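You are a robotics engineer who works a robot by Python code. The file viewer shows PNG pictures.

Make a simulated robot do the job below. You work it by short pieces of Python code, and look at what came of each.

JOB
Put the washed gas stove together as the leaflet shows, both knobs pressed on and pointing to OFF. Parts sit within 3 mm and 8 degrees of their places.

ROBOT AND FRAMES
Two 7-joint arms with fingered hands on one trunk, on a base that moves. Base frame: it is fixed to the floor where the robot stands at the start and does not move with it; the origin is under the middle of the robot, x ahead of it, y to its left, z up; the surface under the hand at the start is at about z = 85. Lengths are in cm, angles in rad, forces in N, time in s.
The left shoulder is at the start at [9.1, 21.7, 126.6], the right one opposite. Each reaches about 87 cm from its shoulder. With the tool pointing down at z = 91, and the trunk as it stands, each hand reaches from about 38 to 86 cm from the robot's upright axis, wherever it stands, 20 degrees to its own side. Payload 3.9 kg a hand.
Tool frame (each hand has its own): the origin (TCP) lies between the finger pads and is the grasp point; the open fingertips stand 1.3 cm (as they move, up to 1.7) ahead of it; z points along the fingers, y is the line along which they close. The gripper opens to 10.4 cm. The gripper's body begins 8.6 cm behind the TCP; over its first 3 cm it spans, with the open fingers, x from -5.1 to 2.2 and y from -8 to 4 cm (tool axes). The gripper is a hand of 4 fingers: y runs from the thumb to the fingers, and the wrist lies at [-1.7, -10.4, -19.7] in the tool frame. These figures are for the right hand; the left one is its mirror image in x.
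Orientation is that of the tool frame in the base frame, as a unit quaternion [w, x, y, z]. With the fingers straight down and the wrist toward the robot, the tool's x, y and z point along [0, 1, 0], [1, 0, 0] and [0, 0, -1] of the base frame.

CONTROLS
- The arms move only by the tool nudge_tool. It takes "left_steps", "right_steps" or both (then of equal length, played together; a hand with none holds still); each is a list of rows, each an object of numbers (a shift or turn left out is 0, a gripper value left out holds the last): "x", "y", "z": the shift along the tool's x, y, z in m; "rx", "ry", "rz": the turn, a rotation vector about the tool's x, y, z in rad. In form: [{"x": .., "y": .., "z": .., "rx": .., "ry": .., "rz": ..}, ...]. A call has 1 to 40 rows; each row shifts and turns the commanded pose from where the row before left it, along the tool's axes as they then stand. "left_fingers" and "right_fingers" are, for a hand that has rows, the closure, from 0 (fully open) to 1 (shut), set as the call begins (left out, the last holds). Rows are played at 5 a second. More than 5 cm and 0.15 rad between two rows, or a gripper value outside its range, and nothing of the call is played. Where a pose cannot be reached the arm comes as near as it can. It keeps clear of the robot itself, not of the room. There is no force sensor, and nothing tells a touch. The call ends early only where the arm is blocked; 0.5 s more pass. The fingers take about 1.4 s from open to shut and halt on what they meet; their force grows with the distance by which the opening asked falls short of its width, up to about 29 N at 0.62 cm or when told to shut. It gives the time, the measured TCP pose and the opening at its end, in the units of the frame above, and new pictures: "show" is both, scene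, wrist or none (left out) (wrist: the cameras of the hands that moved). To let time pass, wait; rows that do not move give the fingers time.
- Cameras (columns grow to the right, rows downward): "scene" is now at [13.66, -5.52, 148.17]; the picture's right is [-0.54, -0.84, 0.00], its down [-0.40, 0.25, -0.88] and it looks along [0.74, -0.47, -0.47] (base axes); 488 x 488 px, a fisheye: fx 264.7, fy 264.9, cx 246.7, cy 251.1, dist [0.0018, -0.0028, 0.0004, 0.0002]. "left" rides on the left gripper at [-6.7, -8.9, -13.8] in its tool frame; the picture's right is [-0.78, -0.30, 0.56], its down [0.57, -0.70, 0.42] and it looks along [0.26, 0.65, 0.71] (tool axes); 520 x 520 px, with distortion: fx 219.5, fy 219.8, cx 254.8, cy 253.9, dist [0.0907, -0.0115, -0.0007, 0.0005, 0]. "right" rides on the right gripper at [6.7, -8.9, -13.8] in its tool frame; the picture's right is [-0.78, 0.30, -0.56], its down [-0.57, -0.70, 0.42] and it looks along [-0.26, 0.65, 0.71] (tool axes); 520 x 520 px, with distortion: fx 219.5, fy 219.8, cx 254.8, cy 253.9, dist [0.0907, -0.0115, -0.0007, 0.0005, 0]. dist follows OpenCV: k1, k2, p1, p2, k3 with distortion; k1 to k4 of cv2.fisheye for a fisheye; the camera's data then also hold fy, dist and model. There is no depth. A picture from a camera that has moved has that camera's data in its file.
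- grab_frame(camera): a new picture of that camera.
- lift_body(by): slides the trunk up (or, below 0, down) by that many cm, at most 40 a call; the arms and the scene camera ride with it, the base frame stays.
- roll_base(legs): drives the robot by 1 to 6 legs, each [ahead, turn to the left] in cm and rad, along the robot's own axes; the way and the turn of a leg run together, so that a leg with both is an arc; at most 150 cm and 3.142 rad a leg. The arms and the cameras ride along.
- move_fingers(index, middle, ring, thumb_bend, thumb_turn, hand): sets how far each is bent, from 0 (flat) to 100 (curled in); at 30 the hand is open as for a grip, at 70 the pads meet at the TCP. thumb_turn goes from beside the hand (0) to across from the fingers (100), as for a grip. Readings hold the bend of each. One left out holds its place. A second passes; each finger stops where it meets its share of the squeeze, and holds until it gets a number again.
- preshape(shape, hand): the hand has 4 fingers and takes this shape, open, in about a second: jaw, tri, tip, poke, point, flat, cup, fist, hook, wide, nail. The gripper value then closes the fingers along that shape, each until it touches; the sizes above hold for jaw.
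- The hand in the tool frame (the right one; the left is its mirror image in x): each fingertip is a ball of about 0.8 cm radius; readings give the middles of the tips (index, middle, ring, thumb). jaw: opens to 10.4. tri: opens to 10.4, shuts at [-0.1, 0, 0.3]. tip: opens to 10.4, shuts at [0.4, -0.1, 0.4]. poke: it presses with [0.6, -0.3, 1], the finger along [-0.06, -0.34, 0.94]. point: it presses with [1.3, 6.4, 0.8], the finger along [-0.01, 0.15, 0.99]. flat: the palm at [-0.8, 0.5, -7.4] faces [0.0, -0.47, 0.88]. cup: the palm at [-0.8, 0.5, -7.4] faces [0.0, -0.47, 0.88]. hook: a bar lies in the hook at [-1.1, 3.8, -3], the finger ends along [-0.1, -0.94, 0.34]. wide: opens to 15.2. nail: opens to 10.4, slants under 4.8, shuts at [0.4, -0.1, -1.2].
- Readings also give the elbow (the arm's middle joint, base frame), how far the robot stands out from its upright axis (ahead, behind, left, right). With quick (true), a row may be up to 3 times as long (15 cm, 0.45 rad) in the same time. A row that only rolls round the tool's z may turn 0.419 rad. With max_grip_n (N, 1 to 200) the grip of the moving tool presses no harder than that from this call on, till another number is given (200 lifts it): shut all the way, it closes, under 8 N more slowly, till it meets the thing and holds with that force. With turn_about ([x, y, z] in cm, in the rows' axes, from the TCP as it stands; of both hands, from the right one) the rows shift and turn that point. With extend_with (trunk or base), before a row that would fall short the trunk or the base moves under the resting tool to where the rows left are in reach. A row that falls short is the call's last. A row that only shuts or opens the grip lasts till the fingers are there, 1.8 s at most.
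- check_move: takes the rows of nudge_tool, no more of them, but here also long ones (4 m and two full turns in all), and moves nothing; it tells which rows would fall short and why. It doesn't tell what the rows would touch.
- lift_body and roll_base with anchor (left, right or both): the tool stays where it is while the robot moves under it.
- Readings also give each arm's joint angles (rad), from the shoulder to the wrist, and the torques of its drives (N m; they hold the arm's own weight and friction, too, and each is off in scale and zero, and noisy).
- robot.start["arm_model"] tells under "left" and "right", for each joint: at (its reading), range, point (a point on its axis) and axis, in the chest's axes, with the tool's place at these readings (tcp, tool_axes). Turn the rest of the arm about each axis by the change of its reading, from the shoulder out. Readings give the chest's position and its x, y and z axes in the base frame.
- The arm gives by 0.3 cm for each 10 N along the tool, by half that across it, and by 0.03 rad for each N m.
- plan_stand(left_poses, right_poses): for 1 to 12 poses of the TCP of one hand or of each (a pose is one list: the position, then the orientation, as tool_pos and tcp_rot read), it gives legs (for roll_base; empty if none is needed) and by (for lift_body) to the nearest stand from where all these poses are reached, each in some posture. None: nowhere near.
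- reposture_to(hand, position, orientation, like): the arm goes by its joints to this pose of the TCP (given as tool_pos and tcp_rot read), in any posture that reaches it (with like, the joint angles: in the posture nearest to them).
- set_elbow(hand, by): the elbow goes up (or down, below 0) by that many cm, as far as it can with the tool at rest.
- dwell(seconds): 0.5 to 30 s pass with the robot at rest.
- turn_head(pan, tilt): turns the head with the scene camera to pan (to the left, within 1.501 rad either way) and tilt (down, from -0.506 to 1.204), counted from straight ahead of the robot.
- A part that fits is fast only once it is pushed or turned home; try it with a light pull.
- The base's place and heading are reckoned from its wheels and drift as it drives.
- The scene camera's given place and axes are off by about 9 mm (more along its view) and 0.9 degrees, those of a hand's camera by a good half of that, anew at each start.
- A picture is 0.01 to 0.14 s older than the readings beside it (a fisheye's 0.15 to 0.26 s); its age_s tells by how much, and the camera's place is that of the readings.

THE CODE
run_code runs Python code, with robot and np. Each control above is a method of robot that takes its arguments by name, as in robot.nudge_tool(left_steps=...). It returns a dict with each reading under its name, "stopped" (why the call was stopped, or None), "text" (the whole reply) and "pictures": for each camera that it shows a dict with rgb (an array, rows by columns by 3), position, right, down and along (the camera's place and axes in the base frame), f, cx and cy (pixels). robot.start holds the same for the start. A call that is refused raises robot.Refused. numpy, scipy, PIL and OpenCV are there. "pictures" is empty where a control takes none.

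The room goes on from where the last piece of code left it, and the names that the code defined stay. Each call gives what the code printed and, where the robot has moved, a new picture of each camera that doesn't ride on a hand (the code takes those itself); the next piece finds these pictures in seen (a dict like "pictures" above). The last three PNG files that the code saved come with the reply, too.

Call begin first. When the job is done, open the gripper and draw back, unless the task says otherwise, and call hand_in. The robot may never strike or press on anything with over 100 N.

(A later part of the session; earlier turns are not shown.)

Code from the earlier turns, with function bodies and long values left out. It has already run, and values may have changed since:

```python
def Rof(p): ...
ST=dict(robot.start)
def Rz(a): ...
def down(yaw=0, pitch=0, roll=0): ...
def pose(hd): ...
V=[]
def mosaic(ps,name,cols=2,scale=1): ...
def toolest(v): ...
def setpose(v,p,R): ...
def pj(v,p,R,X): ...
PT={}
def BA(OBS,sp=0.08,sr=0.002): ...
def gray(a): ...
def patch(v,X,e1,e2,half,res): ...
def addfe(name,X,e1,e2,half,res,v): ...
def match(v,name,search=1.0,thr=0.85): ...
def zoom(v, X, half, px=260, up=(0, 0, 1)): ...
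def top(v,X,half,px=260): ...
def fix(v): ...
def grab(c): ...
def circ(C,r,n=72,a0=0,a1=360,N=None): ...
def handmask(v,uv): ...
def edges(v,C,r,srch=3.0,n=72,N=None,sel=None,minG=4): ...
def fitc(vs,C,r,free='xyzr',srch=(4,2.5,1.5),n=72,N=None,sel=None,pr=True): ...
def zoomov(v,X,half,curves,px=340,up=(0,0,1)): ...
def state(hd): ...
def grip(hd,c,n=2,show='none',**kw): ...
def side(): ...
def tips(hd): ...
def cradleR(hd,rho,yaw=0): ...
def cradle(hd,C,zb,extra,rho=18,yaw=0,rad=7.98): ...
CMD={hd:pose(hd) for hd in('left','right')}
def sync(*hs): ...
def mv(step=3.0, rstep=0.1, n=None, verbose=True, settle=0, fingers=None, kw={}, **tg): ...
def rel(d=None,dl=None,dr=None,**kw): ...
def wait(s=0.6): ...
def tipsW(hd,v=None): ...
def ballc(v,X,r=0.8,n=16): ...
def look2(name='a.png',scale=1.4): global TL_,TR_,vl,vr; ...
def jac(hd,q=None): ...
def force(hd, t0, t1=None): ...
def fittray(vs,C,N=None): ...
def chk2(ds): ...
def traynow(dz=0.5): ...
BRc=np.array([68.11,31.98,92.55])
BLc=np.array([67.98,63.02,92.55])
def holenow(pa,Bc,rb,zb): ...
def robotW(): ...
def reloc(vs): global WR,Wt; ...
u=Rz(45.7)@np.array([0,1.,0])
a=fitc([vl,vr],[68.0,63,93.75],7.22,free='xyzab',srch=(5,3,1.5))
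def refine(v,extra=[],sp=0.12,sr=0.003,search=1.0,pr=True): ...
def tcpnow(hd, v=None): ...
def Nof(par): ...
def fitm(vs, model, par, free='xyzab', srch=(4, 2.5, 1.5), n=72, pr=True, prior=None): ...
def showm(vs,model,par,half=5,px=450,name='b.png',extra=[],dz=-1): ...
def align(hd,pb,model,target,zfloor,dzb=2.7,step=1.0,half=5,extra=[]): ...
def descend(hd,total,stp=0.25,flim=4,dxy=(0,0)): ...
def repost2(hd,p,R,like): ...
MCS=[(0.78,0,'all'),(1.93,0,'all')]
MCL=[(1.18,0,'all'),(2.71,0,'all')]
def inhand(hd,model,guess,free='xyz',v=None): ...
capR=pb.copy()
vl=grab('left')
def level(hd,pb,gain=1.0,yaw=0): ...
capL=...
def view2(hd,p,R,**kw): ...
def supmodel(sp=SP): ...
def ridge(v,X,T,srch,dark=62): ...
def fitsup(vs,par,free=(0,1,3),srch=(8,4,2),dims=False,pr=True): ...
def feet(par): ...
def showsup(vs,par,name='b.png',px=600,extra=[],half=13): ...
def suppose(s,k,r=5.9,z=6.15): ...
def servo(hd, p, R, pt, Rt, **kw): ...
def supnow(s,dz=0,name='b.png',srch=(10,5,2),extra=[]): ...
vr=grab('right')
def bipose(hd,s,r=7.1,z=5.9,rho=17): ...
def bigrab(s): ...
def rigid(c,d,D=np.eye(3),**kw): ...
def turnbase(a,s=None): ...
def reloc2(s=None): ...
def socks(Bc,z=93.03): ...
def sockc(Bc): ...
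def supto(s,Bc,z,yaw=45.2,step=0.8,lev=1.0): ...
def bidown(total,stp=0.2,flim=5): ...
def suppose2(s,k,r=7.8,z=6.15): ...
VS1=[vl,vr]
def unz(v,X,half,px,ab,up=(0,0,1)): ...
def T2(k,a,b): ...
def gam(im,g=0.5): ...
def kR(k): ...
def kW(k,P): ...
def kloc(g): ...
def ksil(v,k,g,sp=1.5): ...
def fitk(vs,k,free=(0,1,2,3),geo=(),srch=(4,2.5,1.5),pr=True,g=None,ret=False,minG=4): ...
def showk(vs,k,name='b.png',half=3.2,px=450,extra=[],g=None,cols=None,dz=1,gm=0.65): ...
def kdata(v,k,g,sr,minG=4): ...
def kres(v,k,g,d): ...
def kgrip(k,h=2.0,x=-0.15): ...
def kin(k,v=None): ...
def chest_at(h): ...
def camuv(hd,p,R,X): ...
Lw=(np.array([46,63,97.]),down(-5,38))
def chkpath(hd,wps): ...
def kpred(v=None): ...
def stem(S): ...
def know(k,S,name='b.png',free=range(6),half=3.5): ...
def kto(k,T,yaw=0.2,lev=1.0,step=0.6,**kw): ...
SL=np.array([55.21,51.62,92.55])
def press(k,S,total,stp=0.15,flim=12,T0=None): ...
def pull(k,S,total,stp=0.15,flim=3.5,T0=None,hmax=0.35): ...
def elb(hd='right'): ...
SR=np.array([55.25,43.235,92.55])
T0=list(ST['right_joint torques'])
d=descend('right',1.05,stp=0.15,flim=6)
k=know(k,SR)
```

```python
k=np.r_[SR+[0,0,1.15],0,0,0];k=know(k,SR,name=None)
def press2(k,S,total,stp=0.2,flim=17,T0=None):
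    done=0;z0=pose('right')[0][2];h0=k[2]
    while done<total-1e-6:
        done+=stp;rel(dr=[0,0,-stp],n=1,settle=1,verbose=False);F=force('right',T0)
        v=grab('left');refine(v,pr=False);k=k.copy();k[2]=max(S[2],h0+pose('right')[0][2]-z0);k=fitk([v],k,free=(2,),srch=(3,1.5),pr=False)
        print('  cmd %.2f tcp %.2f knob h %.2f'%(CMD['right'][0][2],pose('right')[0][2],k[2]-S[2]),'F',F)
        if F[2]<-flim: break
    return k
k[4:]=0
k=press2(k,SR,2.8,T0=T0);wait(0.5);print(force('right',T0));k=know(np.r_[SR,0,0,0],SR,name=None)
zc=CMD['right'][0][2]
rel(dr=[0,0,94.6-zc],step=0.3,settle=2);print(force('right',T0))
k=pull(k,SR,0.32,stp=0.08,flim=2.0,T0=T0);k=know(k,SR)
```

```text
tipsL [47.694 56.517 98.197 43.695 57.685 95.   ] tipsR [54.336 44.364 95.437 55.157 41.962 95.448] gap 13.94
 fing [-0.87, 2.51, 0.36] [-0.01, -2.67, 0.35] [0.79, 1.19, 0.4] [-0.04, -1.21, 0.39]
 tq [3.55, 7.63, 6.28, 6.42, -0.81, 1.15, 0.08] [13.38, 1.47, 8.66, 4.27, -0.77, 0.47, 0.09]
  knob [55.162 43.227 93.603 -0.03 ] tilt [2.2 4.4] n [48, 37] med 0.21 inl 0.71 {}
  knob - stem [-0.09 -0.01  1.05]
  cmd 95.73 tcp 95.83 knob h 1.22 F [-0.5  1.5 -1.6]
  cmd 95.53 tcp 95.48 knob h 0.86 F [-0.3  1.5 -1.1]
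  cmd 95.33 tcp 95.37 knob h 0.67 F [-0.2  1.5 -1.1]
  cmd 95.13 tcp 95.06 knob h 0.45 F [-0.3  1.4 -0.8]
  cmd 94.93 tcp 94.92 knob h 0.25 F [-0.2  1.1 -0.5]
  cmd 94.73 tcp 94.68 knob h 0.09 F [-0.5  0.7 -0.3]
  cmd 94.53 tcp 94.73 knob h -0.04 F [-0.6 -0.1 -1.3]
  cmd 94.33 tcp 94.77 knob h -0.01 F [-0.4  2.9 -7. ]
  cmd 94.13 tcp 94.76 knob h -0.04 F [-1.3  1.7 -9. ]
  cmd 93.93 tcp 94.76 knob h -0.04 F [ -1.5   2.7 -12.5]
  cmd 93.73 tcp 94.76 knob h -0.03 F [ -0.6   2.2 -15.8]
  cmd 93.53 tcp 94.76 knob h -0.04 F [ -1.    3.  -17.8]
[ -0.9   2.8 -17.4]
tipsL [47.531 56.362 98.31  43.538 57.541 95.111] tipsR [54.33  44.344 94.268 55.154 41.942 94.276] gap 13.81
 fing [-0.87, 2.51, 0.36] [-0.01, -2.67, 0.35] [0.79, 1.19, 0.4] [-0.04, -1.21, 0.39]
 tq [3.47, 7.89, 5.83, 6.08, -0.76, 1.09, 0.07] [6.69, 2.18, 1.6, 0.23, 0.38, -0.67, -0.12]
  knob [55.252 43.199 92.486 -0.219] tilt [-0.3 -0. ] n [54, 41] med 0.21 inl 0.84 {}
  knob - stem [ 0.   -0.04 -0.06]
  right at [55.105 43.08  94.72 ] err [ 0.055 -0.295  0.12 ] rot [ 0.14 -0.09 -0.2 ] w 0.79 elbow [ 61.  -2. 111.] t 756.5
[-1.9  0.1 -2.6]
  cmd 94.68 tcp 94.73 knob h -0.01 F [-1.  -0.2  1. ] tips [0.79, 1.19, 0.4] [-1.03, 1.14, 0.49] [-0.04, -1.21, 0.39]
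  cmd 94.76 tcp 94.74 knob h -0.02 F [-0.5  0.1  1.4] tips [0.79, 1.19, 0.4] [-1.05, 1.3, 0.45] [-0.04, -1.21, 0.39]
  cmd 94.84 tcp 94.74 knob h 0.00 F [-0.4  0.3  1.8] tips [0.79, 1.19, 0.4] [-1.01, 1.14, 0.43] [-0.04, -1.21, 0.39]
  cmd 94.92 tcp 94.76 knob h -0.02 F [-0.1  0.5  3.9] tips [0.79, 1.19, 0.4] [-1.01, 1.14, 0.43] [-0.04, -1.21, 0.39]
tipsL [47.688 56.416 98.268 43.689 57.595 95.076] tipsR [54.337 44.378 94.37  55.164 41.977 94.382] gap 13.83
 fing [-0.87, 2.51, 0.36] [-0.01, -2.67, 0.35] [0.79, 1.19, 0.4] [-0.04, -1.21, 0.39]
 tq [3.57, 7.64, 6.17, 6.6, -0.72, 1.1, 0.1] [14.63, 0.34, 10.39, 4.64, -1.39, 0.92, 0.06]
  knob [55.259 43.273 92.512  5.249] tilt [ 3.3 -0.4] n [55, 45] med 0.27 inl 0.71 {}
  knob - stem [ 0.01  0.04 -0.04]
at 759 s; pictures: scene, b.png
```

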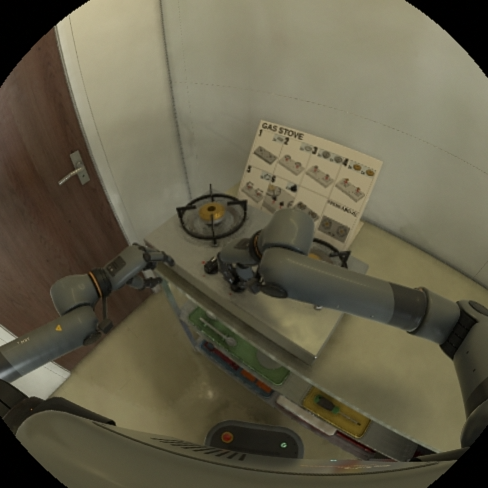

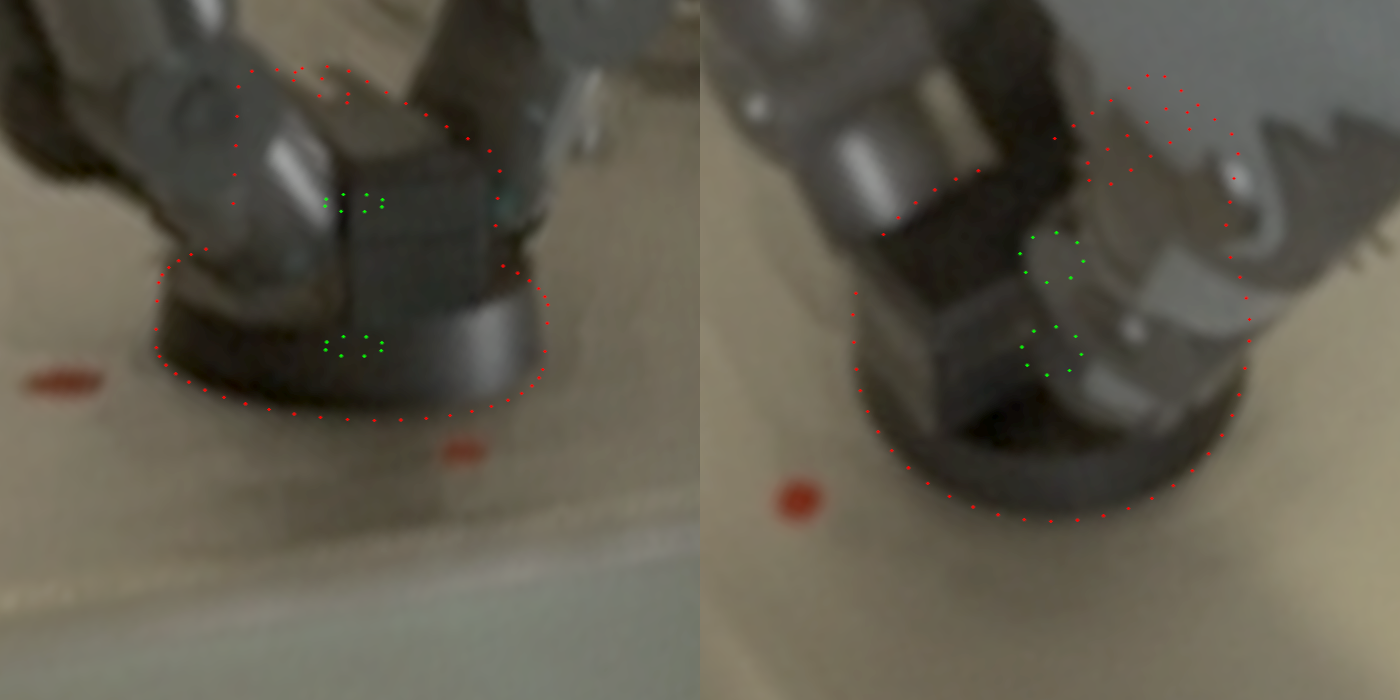

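```python
rel(dr=[0,-0.05,-1.2],step=0.25,settle=2);print(force('right',T0))
rel(dr=[0,0,0.7],step=0.25,settle=2);print(force('right',T0))
grip('right',0.7,n=4);wait(0.5);state('right')
if ST['right_gripper_width']>2.5:
    rel(dr=[0,0,4],step=0.8,settle=0);rel(dr=[4,4,5.5],step=2,settle=2)
    look2('a.png');refine(vl);refine(vr)
    ims=[]
    for S in (SL,SR):
        kk=fitk([vl,vr],np.r_[S,0,0,0],free=(0,1,2,3));fitk([vr],np.r_[S,0,0,0],free=(0,1,3));ims+=showk([vl,vr],kk,None,half=4.5,px=500,dz=1)
    mosaic(ims,'b.png')
```

```text
right at [55.123 43.088 94.71 ] err [ 0.073 -0.237  0.99 ] rot [ 0.32 -0.4  -0.2 ] w 0.79 elbow [ 61.  -2. 110.] t 760.0
[ -0.3   2.6 -14.1]
  right at [55.114 43.084 94.72 ] err [ 0.064 -0.241  0.3  ] rot [ 0.3  -0.29 -0.2 ] w 0.79 elbow [ 61.  -2. 110.] t 761.3
[-0.9 -0.4 -4.1]
right [55.21  43.139 94.51 ] yaw 89.8 z [-0.     0.002 -1.   ] w 3.14 bend [58.0, 58.0, 95.0, 58.0, 100.0] 
  tips [[0.86, 2.26, 0.46], [-1.1, 2.28, 0.43], [-2.98, -0.65, -5.42], [-0.03, -2.39, 0.3]] 
  q [0.862, 0.593, -1.126, 1.997, 0.787, -1.084, 0.415] elbow [ 60.812  -2.434 110.46 ] chest z 124.69
  right at [55.167 43.208 98.42 ] err [ 0.117 -0.117  0.   ] rot [ 0.14 -0.09 -0.2 ] w 3.13 elbow [ 62.  -1. 112.] t 765.3
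  right at [ 59.052  46.938 104.05 ] err [ 0.002 -0.387  0.13 ] rot [ 0.   0.  -0.2] w 3.13 elbow [ 63.   2. 115.] t 766.6
tipsL [47.591 56.324 98.294 43.591 57.502 95.102] tipsR [ 58.231  49.24  103.585  59.111  44.588 103.745] gap 10.00
 fing [-0.87, 2.51, 0.36] [-0.01, -2.67, 0.35] [0.86, 2.26, 0.46] [-0.03, -2.39, 0.3]
 tq [3.64, 7.49, 6.43, 6.52, -0.82, 1.1, 0.02] [14.6, 2.55, 9.03, 2.87, -1.01, 0.66, 0.09]
  refine left 13 med 0.07 max 0.43 [-0.078  0.038 -0.009  0.046 -0.003  0.094]
  refine right 10 med 0.15 max 0.27 [-0.055 -0.073  0.028  0.09  -0.022  0.12 ]
  knob [55.201 51.633 92.576  2.906] tilt [0. 0.] n [61, 48] med 0.20 inl 0.78 {}
  knob [55.201 51.647 92.55   0.224] tilt [0. 0.] n [49] med 0.10 inl 0.94 {}
  knob [55.241 43.215 92.549  3.637] tilt [0. 0.] n [65, 71] med 0.22 inl 0.76 {}
  knob [55.236 43.221 92.55   2.478] tilt [0. 0.] n [71] med 0.18 inl 0.90 {}
at 767 s; pictures: scene, a.png, b.png
```

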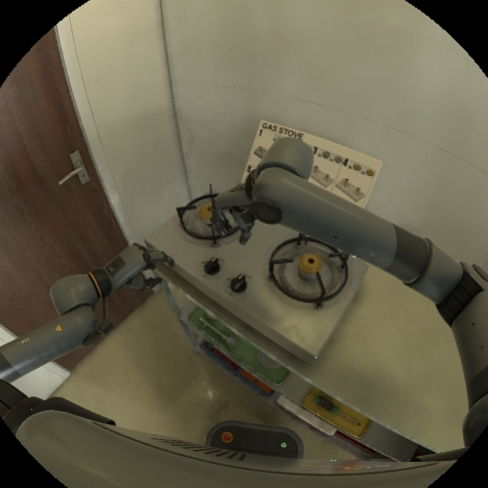

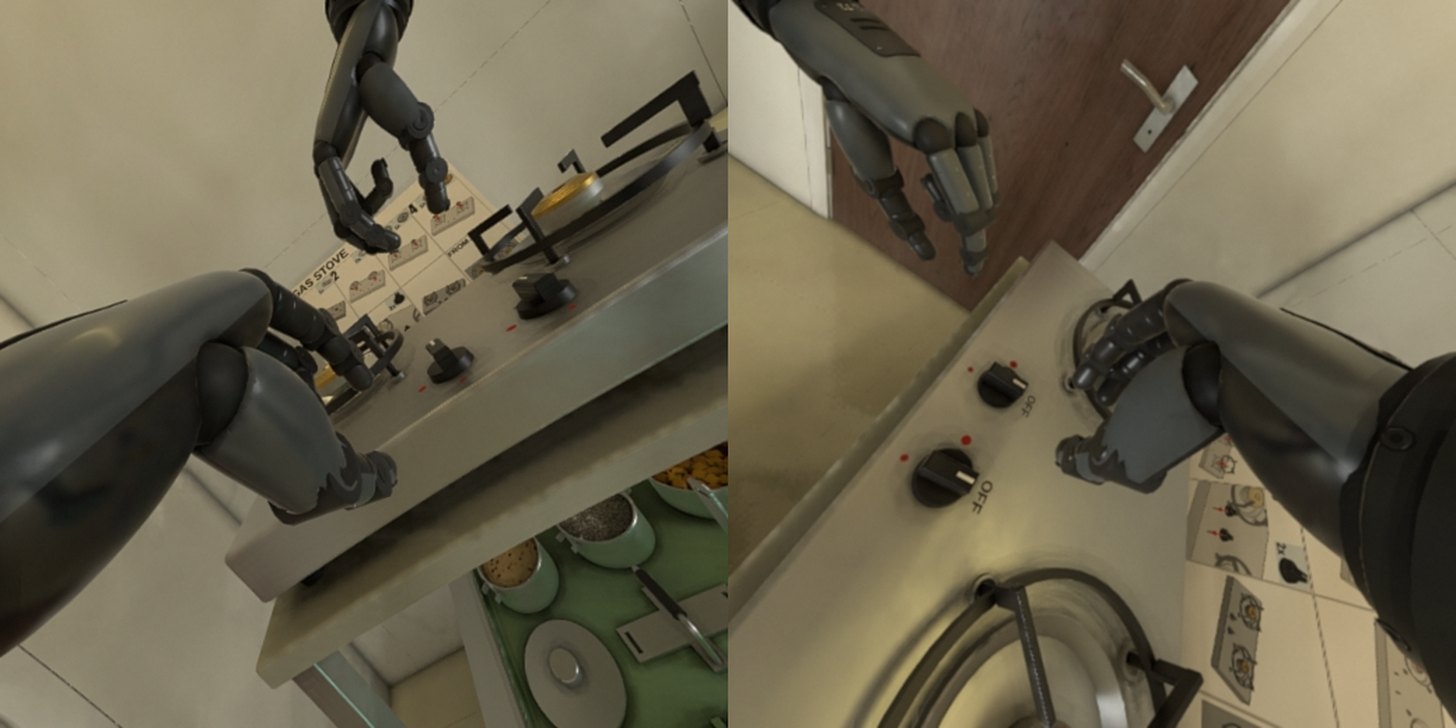

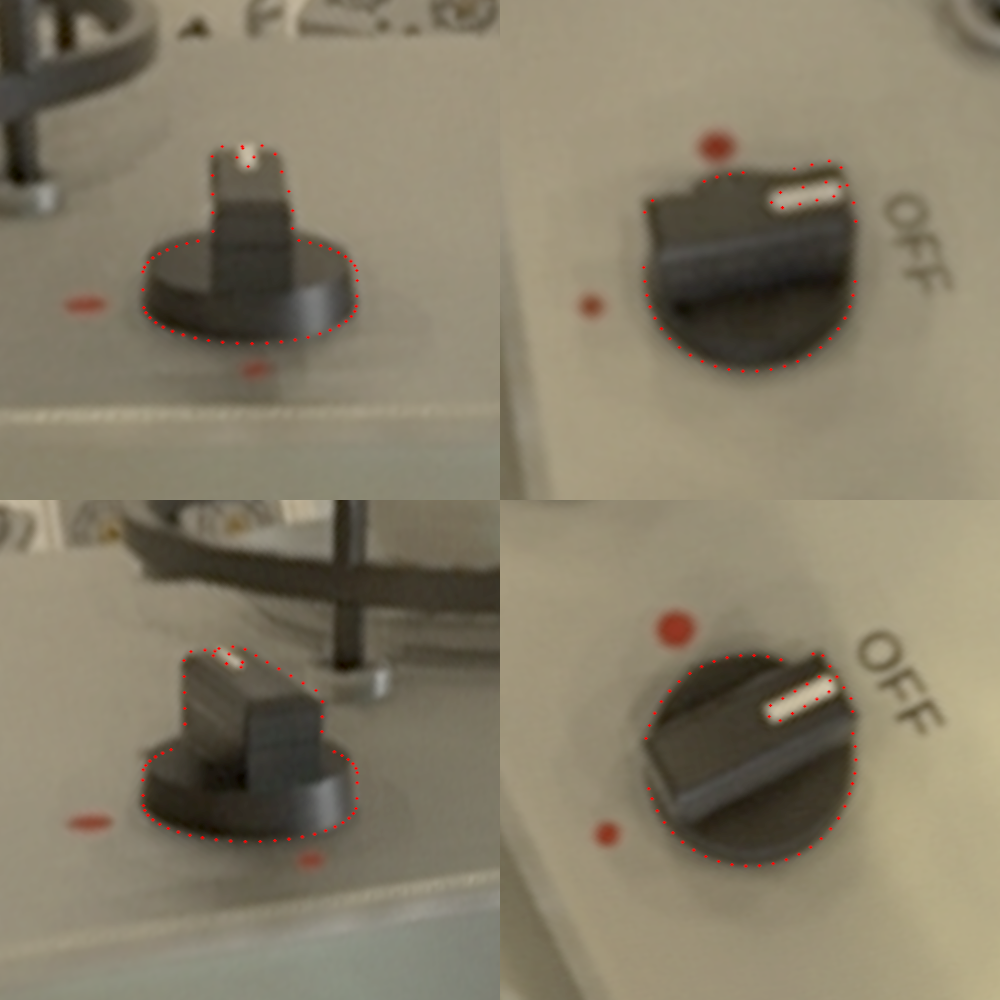

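```python
def topv(v,S,z,half=2.6,px=450):
    X=np.r_[S[:2],z];im=gam(patch(v,X,Rz(0.2)@np.array([0,-1.,0]),Rz(0.2)@np.array([-1.,0,0]),half,px/(2*half)),0.6).copy()
    for a in(-0.65,0,0.65): u=int(px/2+a*px/2/half);im[::6,u]=(255,0,0)
    return im
ims=[topv(v,S,94.98) for S in (SL,SR) for v in (vr,)]
mv(left=Lw,settle=0)
kL=np.r_[SL,0.5,0,0];pt,Rt=kgrip(kL,h=2.15,x=-0.1)
mv(right=(pt+[0,0,7],Rt));mv(right=(pt+[0,0,2.5],Rt),step=1.5,settle=2)
look2(None);refine(vr);ka=fitk([vr],kL,free=(0,1));pc,Rc=tcpnow('right',vr);pt,Rt=kgrip(ka,h=2.15,x=-0.1)
servo('right',pc,Rc,pt,Rt,step=0.7,settle=2)
look2(None);refine(vl);refine(vr);ka=fitk([vr],kL,free=(0,1));print('tips in knob frame',((tipsW('right',vr)-ka[:3])@kR(ka)).round(2))
mosaic(ims+showk([vl,vr],ka,None,half=4,px=450,extra=[tipsW('right',vr)]),'b.png')
```

```text
left at [45.969 62.984 96.82 ] err [-0.031 -0.016 -0.18 ] rot [-0.45 -0.22  0.23] w 3.68 elbow [ -5.  57. 120.] t 767.5
  right at [ 55.168  51.324 101.66 ] err [ 0.058 -0.295 -0.04 ] rot [-0.11 -0.03 -0.23] w 3.13 elbow [ 61.   7. 114.] t 768.6
  right at [55.241 51.358 97.27 ] err [ 0.131 -0.261  0.07 ] rot [ 0.    0.   -0.23] w 3.13 elbow [ 60.   6. 112.] t 769.6
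tipsL [48.012 61.999 98.156 44.01  63.168 94.965] tipsR [54.339 53.676 96.796 55.252 49.031 96.959] gap 11.23
 fing [-0.87, 2.51, 0.36] [-0.01, -2.67, 0.35] [0.86, 2.26, 0.46] [-0.03, -2.39, 0.3]
 tq [4.97, 8.91, 6.97, 4.87, -0.6, 1.13, 0.04] [14.23, 0.22, 8.91, 3.42, -1.03, 0.6, 0.04]
  refine right 6 med 0.13 max 0.15 [-0.123  0.01   0.064  0.06   0.025  0.153]
  knob [55.193 51.649 92.55   0.5  ] tilt [0. 0.] n [57] med 0.22 inl 0.88 {}
  right at [55.406 51.764 94.77 ] err [ 0.259 -0.039  0.199] rot [ 0.02  0.07 -0.28] w 3.13 elbow [ 60.   6. 112.] t 771.1
tipsL [48.005 61.991 98.167 44.003 63.16  94.976] tipsR [54.539 53.973 94.286 55.457 49.329 94.445] gap 10.92
 fing [-0.87, 2.51, 0.36] [-0.01, -2.67, 0.35] [0.86, 2.26, 0.46] [-0.03, -2.39, 0.3]
 tq [5.05, 9.35, 7.72, 4.63, -0.61, 1.01, 0.02] [14.82, -0.21, 8.74, 3.36, -0.93, 0.66, 0.0]
  refine left 9 med 0.05 max 0.61 [-0.067 -0.094  0.042  0.029 -0.011 -0.028]
  refine right 4 med 0.13 max 0.22 [-0.184 -0.083  0.062 -0.005 -0.062  0.116]
  knob [55.188 51.664 92.55   0.5  ] tilt [0. 0.] n [58] med 0.20 inl 0.83 {}
tips in knob frame [[-0.63  2.31  1.74]
 [ 1.33  2.33  1.76]
 [ 3.21 -0.61  7.61]
 [ 0.25 -2.34  1.89]]
at 771 s; pictures: scene, b.png
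```

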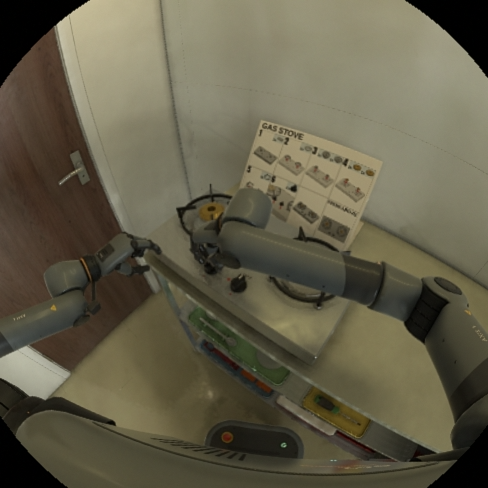

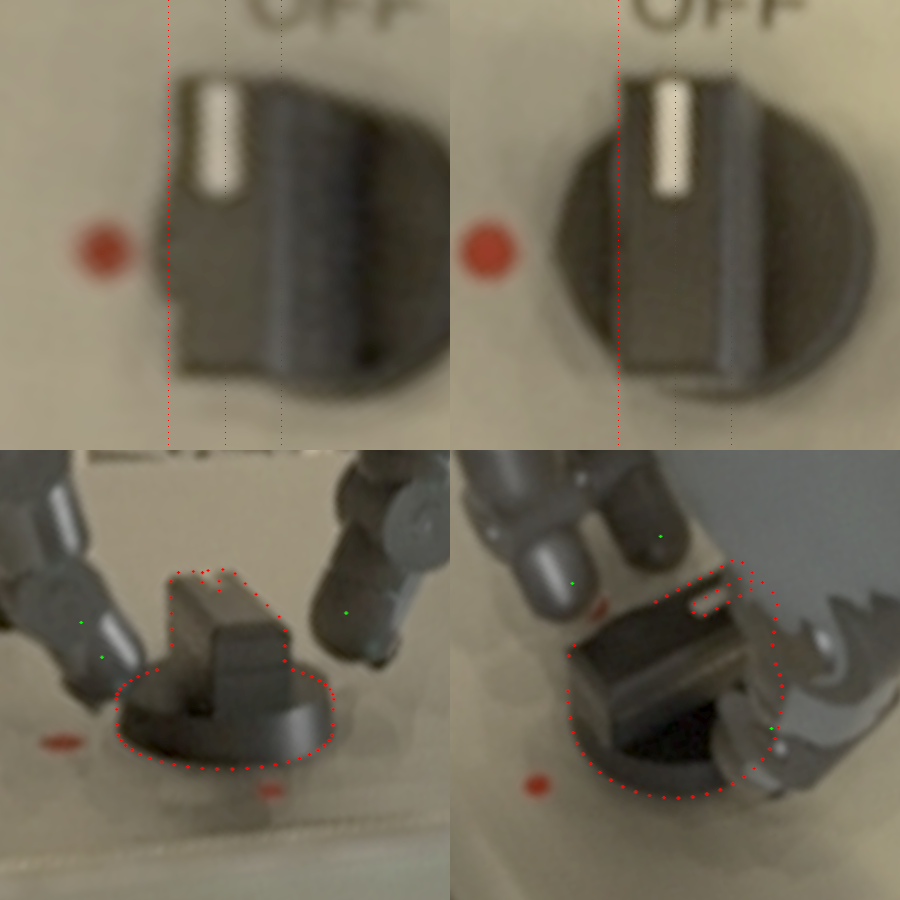

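```python
rel(dr=[-0.25,0,0],n=1,settle=2)
grip('right',0.82,n=2);T0=list(ST['right_joint torques'])
grip('right',1.0,n=4,max_grip_n=8);wait(0.5);grip('right',1.0,n=3,max_grip_n=18);wait(0.5);print(force('right',T0),ST['right_fingertips'])
z0=CMD['right'][0][2];k=np.r_[SL,0.3,0,0]
k=press2(k,SL,1.8,T0=T0,flim=16);wait(0.5)
rel(dr=[0,0,z0-0.15-CMD['right'][0][2]],step=0.3,settle=2);print(force('right',T0))
def pull2(k,S,total,stp=0.07,flim=2.0,T0=None):
    done=0;z0=pose('right')[0][2]
    while done<total-1e-6:
        done+=stp;rel(dr=[0,0,stp],n=1,settle=1,verbose=False);F=force('right',T0)
        v=grab('left');refine(v,pr=False);k=fitk([v],k,free=(2,),srch=(3,1.5),pr=False)
        print('  cmd %.2f tcp %.2f knob h %.2f'%(CMD['right'][0][2],pose('right')[0][2],k[2]-S[2]),'F',F)
        if F[2]>flim or pose('right')[0][2]-z0>0.3: break
    return k
k=pull2(k,SL,0.7,T0=T0);k=know(k,SL)
```

```text
right at [55.161 51.674 94.7  ] err [ 0.264 -0.13   0.129] rot [ 0.02  0.07 -0.28] w 3.13 elbow [ 60.   7. 112.] t 771.7
[ 0.7 -1.3 -0.9] [[0.8, 1.24, 0.45], [-1.11, 1.22, 0.34], [-2.94, -0.51, -6.47], [-0.03, -1.29, 0.2]]
  cmd 94.37 tcp 94.67 knob h -0.02 F [ 0.2 -0.8 -3.7]
  cmd 94.17 tcp 94.65 knob h -0.01 F [-1.8 -2.1 -4.6]
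  cmd 93.97 tcp 94.64 knob h -0.02 F [ -2.3  -1.4 -10. ]
  cmd 93.77 tcp 94.64 knob h 0.00 F [ -2.6  -0.6 -13.6]
  cmd 93.57 tcp 94.64 knob h -0.03 F [ -2.9  -0.1 -16.6]
  right at [55.177 51.593 94.65 ] err [ 0.28  -0.211  0.229] rot [ 0.15 -0.01 -0.17] w 1.21 elbow [ 60.   6. 112.] t 780.0
[-2.8 -3.9 -3.9]
  cmd 94.49 tcp 94.66 knob h -0.01 F [-1.9 -4.1 -2.1]
  cmd 94.56 tcp 94.67 knob h -0.00 F [-2.4 -2.1 -1.6]
  cmd 94.63 tcp 94.66 knob h -0.01 F [-2.4 -2.4 -1.6]
  cmd 94.70 tcp 94.68 knob h -0.02 F [-2.6 -2.1  0. ]
  cmd 94.77 tcp 94.70 knob h -0.01 F [-3.1 -2.9  0. ]
  cmd 94.84 tcp 94.84 knob h -0.01 F [-0.8 -1.7  2.2]
tipsL [48.232 62.012 98.137 44.235 63.184 94.939] tipsR [54.289 52.902 94.424 55.038 50.438 94.521] gap 10.93
 fing [-0.87, 2.51, 0.36] [-0.01, -2.67, 0.35] [0.81, 1.24, 0.37] [0.08, -1.23, 0.28]
 tq [4.56, 9.06, 7.12, 5.27, -0.63, 1.07, 0.03] [15.44, -0.42, 9.73, 4.63, -0.96, 1.03, 0.13]
  knob [55.186 51.642 92.537 -2.39 ] tilt [0.7 0.3] n [50, 37] med 0.22 inl 0.75 {}
  knob - stem [-0.02  0.02 -0.01]
at 784 s; pictures: scene, b.png
```

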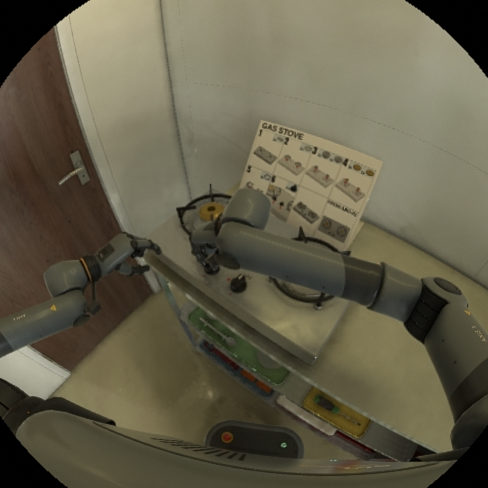

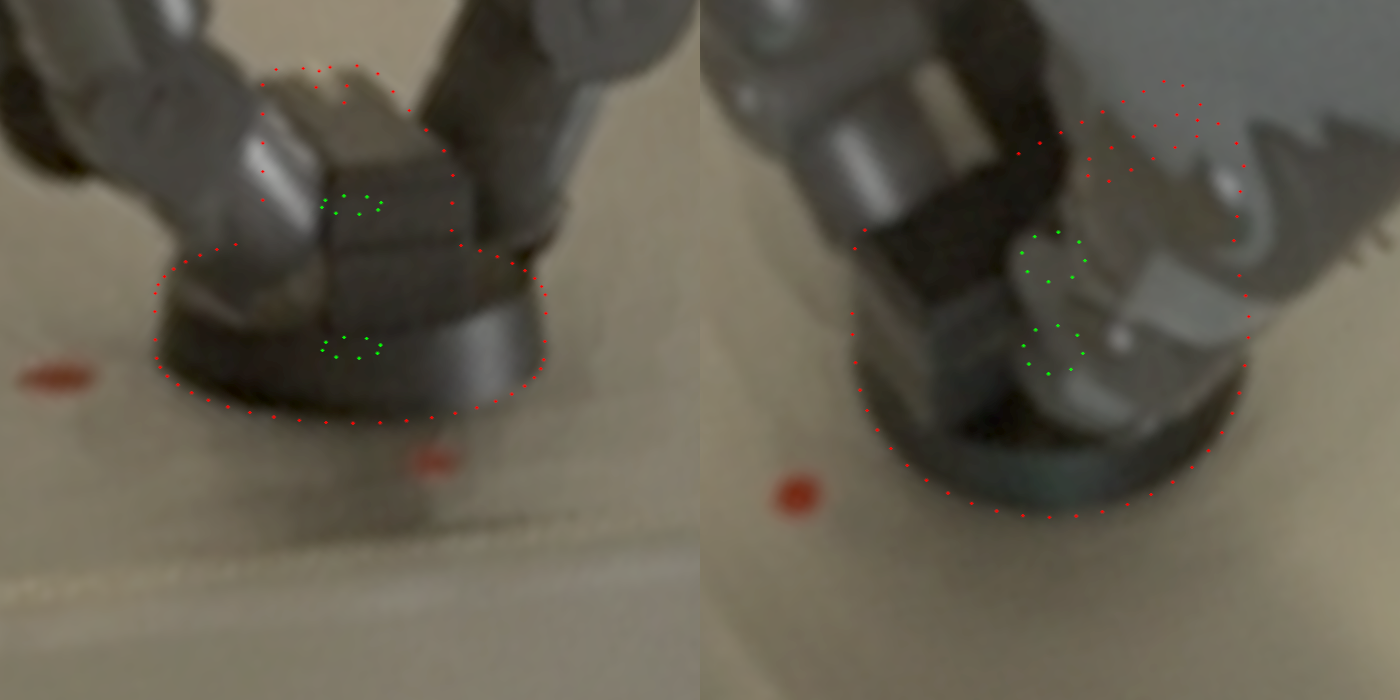

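```python
k=np.r_[SL,0.3,0,0]
k=pull2(k,SL,0.14,T0=T0,flim=2.8)
rel(dr=[0.15,0.1,93.62-CMD['right'][0][2]],step=0.25,settle=2);print(force('right',T0))
rel(dr=[0,0,0.75],step=0.25,settle=2);print(force('right',T0))
grip('right',0.7,n=4);wait(0.5);state('right')
if ST['right_gripper_width']>2.5:
    rel(dr=[0,0,4],step=0.8,settle=0);rel(dr=[5,3,6],step=2,settle=2)
    look2('a.png');refine(vl);refine(vr)
    ims=[]
    for S in (SL,SR):
        kk=fitk([vl,vr],np.r_[S,0,0,0],free=(0,1,2,3));fitk([vr],np.r_[S,0,0,0],free=(0,1,3));ims+=showk([vl],kk,None,half=3.5,px=450,dz=1)+[topv(vr,S,94.98)]
    mosaic(ims,'b.png')
```

```text
cmd 94.91 tcp 94.88 knob h 0.00 F [-0.2  0.9  5.1]
  right at [55.054 51.69  94.75 ] err [ 0.007 -0.213  1.13 ] rot [ 0.38  0.04 -0.14] w 0.96 elbow [ 60.   7. 112.] t 786.1
[ -0.3   5.  -17.5]
  right at [55.059 51.704 94.77 ] err [ 0.012 -0.2    0.4  ] rot [ 0.1   0.21 -0.28] w 0.95 elbow [ 60.   6. 112.] t 787.2
[-0.1  1.8 -5. ]
right [54.906 51.677 94.3  ] yaw 90.4 z [-0.002 -0.    -1.   ] w 3.15 bend [58.0, 58.0, 95.0, 58.0, 100.0] 
  tips [[0.88, 2.27, 0.42], [-1.08, 2.26, 0.38], [-2.97, -0.68, -5.5], [-0.05, -2.52, 0.29]] 
  q [1.019, 0.349, -1.164, 1.662, 0.84, -1.035, 0.382] elbow [ 59.892   6.293 111.66 ] chest z 124.53
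  right at [55.144 51.831 98.39 ] err [ 0.097 -0.073  0.02 ] rot [-0.01  0.18 -0.17] w 3.15 elbow [ 60.   7. 113.] t 791.1
  right at [ 60.154  54.912 104.43 ] err [0.107 0.009 0.06 ] rot [-0.01  0.18 -0.17] w 3.15 elbow [ 61.  10. 117.] t 792.7
tipsL [48.134 61.961 98.244 44.138 63.134 95.045] tipsR [ 59.269  57.217 103.979  60.231  52.433 104.11 ] gap 7.72
 fing [-0.87, 2.51, 0.36] [-0.01, -2.67, 0.35] [0.88, 2.27, 0.42] [-0.05, -2.52, 0.29]
 tq [5.42, 9.35, 7.21, 5.0, -0.52, 1.04, 0.02] [16.01, 2.48, 8.93, 2.97, -0.95, 0.63, 0.08]
  refine left 15 med 0.08 max 0.56 [-0.145 -0.124 -0.038  0.056  0.058  0.078]
  refine right 11 med 0.12 max 0.19 [-0.107 -0.024  0.107  0.028 -0.029  0.093]
  knob [55.219 51.609 92.554  3.985] tilt [0. 0.] n [66, 66] med 0.25 inl 0.74 {}
  knob [55.213 51.607 92.55   3.302] tilt [0. 0.] n [66] med 0.22 inl 0.77 {}
  knob [55.231 43.302 92.574 -2.944] tilt [0. 0.] n [63, 145] med 0.27 inl 0.71 {}
  knob [55.236 43.302 92.55  -2.992] tilt [0. 0.] n [147] med 0.29 inl 0.70 {}
at 793 s; pictures: scene, a.png, b.png
```

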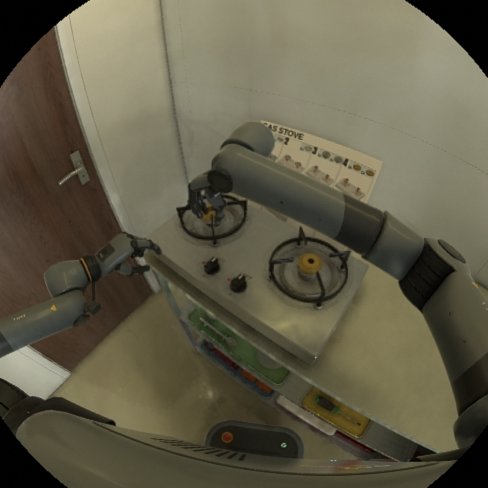

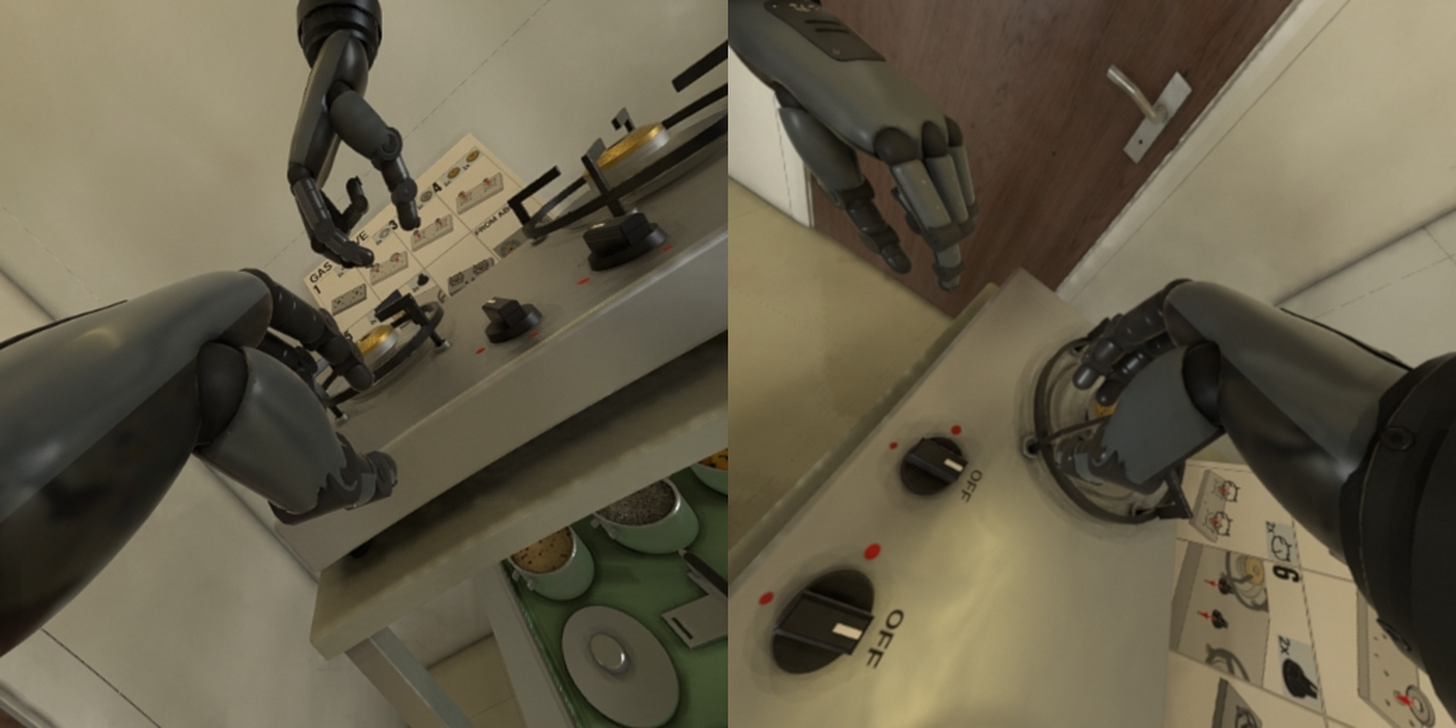

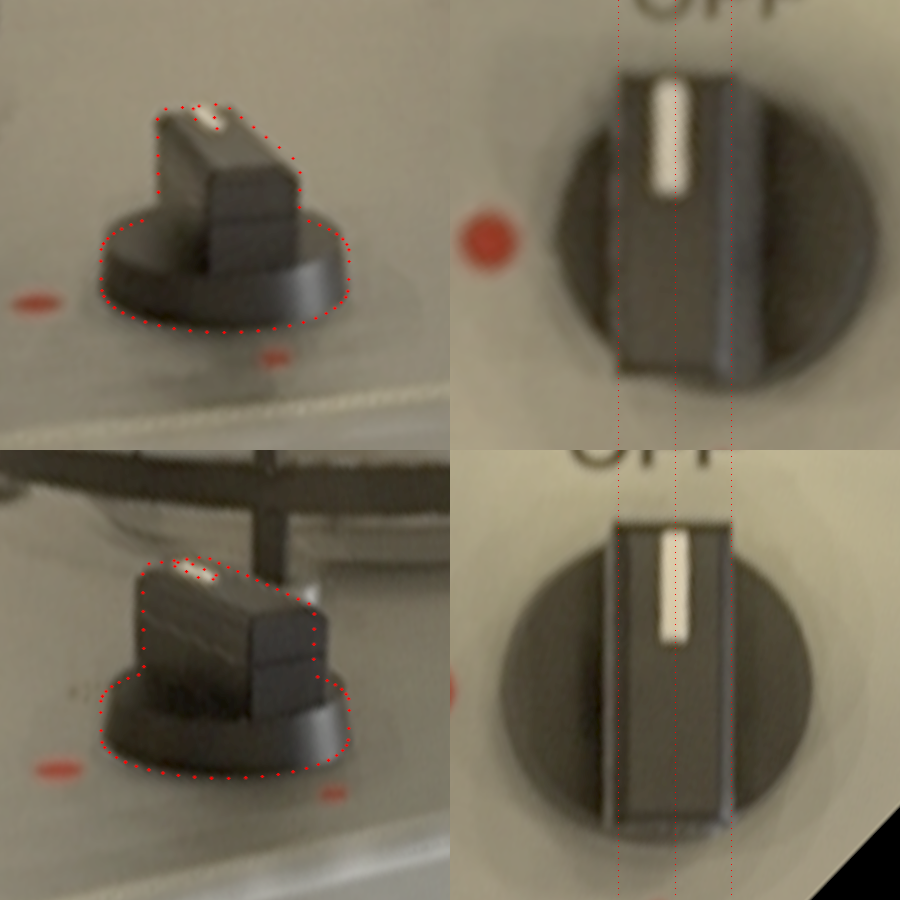

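```python
VF=[vl,vr]
if chkpath('right',[([60,48,110],down(60)),([58,44,110],down(25,10))]):
    mv(right=([60,48,110],down(60)),step=3);mv(right=([58,44,110],down(25,10)),settle=2)
state('right');look2('a.png');refine(vl);refine(vr)
for nm,Bc in(('L',BLc),('R',BRc)):
    sx=fitsup([vl,vr],np.r_[Bc[:2],92.6,45.2,0,0],free=(0,1,2,3),srch=(3,2));print(nm,(feet(sx)-socks(Bc)).round(2).tolist())
print(capL,capR);fitm([vr],MCL,capL,free='xy');fitm([vr],MCS,capR,free='xy')
a=PT['lf16']*0.5+PT['lf17']*0.5;u=PT['lf13']-PT['lf17'];u[1]=0;u/=np.linalg.norm(u)
im=patch(VS1[0],PT['lf16']*0+a,np.array([0,-1.,0]),-u,6,60);im2=patch(VF[1],a+[0,10,0],np.array([0,-1.,0]),-u,6,60)
im3=patch(vr,a,np.array([0,-1.,0]),-u,6,60);im4=patch(vr,a+[0,10,0],np.array([0,-1.,0]),-u,6,60)
mosaic([gam(i,0.7) for i in(im4,im3)],'b.png')
```

```text
9 every row is in reach
  right at [ 60.309  47.914 110.03 ] err [ 0.309 -0.086  0.03 ] rot [ 0.33 -0.24 -0.27] w 3.15 elbow [ 63.   6. 118.] t 794.5
  right at [ 58.157  43.937 110.01 ] err [ 0.157 -0.063  0.01 ] rot [ 0.   -0.43 -0.09] w 3.15 elbow [ 62.   7. 116.] t 796.5
right [ 58.157  43.937 110.01 ] yaw 24.9 z [ 0.165  0.073 -0.984] w 3.15 bend [58.0, 58.0, 95.0, 58.0, 100.0] 
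  tips [[0.88, 2.27, 0.42], [-1.08, 2.26, 0.38], [-2.97, -0.68, -5.5], [-0.05, -2.52, 0.29]] 
  q [1.164, 0.391, -1.121, 2.03, 0.426, -1.918, 1.567] elbow [ 62.017   7.273 115.89 ] chest z 124.61
tipsL [48.139 61.974 98.233 44.143 63.147 95.035] tipsR [ 59.823  45.657 110.06   55.919  42.821 109.327] gap 18.32
 fing [-0.87, 2.51, 0.36] [-0.01, -2.67, 0.35] [0.88, 2.27, 0.42] [-0.05, -2.52, 0.29]
 tq [4.34, 8.7, 6.79, 5.06, -0.6, 1.07, 0.11] [13.84, 0.68, 8.76, 1.89, -1.24, 0.03, 0.0]
  refine left 21 med 0.07 max 0.54 [-0.159 -0.132 -0.029  0.065  0.047  0.075]
  refine right 16 med 0.07 max 0.15 [-0.105 -0.019  0.049 -0.053  0.045  0.034]
Traceback (most recent call last):
  File "code147", line 6, in <module>
    sx=fitsup([vl,vr],np.r_[Bc[:2],92.6,45.2,0,0],free=(0,1,2,3),srch=(3,2));print(nm,(feet(sx)-socks(Bc)).round(2).tolist())
  File "code84", line 39, in fitsup
    P_,T_,K_=supmodel();R=supR(par);Es=[ridge(v,P_@R.T+par[:3],T_@R.T,sr) for v in vs]
                          ~~~~^^^^^
TypeError: 'numpy.ndarray' object is not callable
at 796 s; pictures: scene, a.png
```

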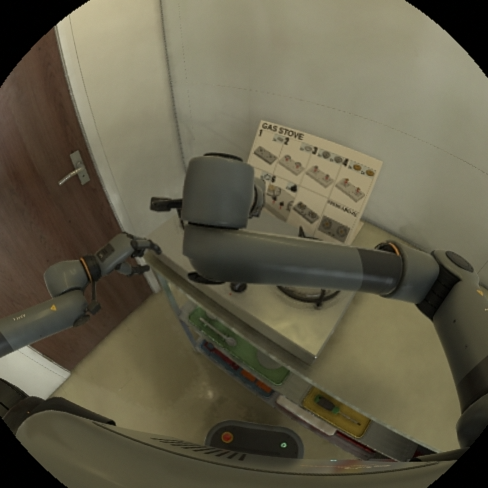

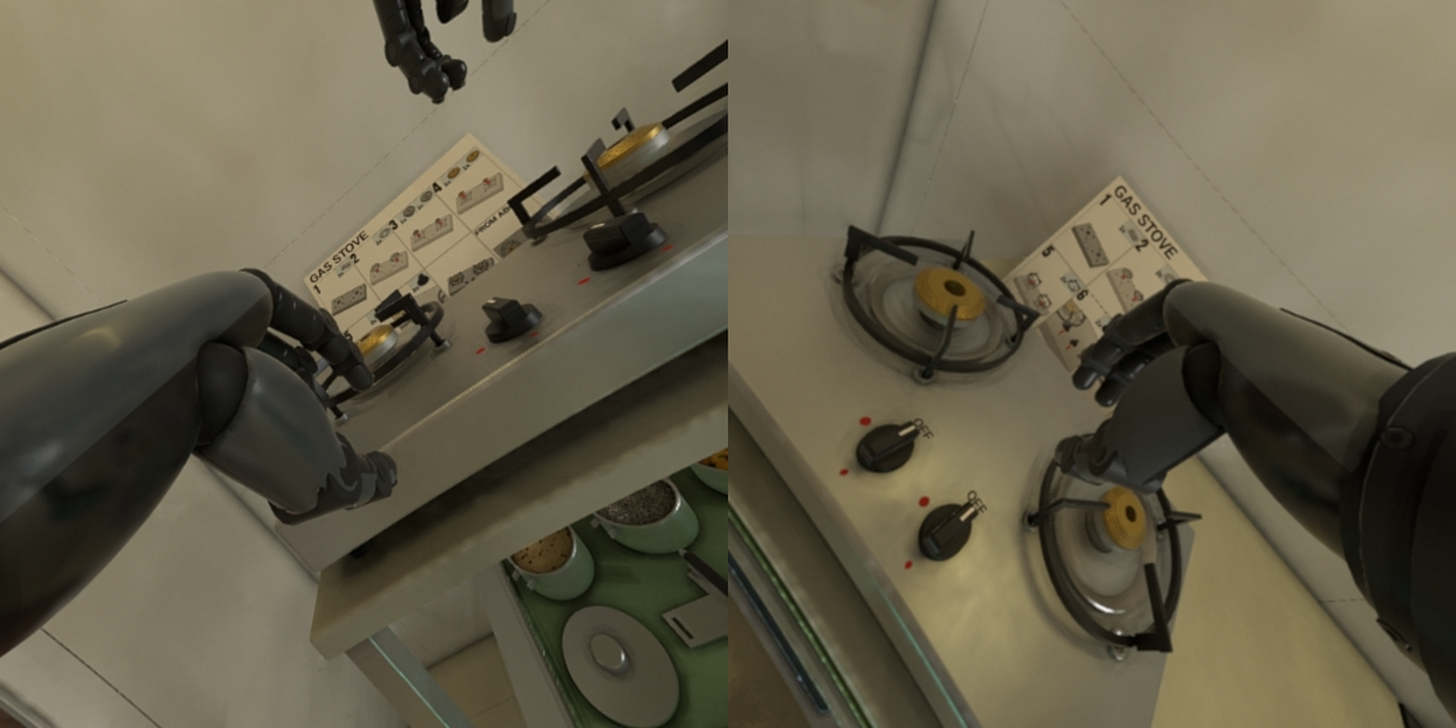

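```python
supR=kR
for nm,Bc in(('L',BLc),('R',BRc)):
    sx=fitsup([vl,vr],np.r_[Bc[:2],92.6,45.2,0,0],free=(0,1,2,3),srch=(3,2));print(nm,(feet(sx)-socks(Bc)).round(2).tolist())
print(capL,capR,BLc,BRc);fitm([vr],MCL,capL,free='xy');fitm([vr],MCS,capR,free='xy')
a=PT['lf16']*0.5+PT['lf17']*0.5;u=PT['lf13']-PT['lf17'];u[1]=0;u/=np.linalg.norm(u)
ims=[gam(patch(v,a+[0,dy,0]+u*1.0,np.array([0,-1.,0]),-u,5.5,50),0.7) for v,dy in((V[11],0),(VF[1],20))]
best=[]
for v in V:
    if v.get('cam','scene')=='scene': continue
    c=(a-v['position'])@Rof(v)
    if c[2]>5 and np.hypot(c[0],c[1])/c[2]<1.05: best.append((np.linalg.norm(c),v))
best.sort(key=lambda x:x[0]);print([round(b[0]) for b in best])
ims=[gam(patch(b[1],a+u*1.0,np.array([0,-1.,0]),-u,5.5,45),0.7) for b in best[:2]]+[gam(patch(VF[1],a+[0,20,0]+u*1.0,np.array([0,-1.,0]),-u,5.5,45),0.7)]
mosaic(ims,'b.png',cols=3)
mosaic([gam(zoomov(v,np.r_[B[:2],95],11,[],500),0.7) for v,B in((vr,BLc),(vr,BRc),(vl,BRc))],'a.png',cols=3)
```

```text
sup [68.179 63.078 92.47  45.699] tilt [0. 0.] n [29, 73] med 0.29 inl 0.82 
L [[0.14, 0.11, -0.56], [0.14, 0.0, -0.56], [0.26, 0.0, -0.56], [0.26, 0.12, -0.56]]
  sup [68.107 32.095 92.507 45.597] tilt [0. 0.] n [44, 41] med 0.24 inl 0.73 
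R [[-0.05, 0.16, -0.52], [-0.05, 0.07, -0.52], [0.04, 0.07, -0.52], [0.04, 0.16, -0.52]]
[67.911 63.062 97.297 -0.002  0.011] [68.191 31.978 97.215 -0.001 -0.001] [67.98 63.02 92.55] [68.11 31.98 92.55]
  fitm [67.926 63.117 97.297] tilt deg [-0.1  0.7] n 132 med 0.29 inl 0.82
  fitm [68.136 32.01  97.215] tilt deg [-0. -0.] n 130 med 0.30 inl 0.88
[41, 44, 44, 45, 46, 46, 49, 50, 52, 66]
at 796 s; pictures: b.png, a.png
```

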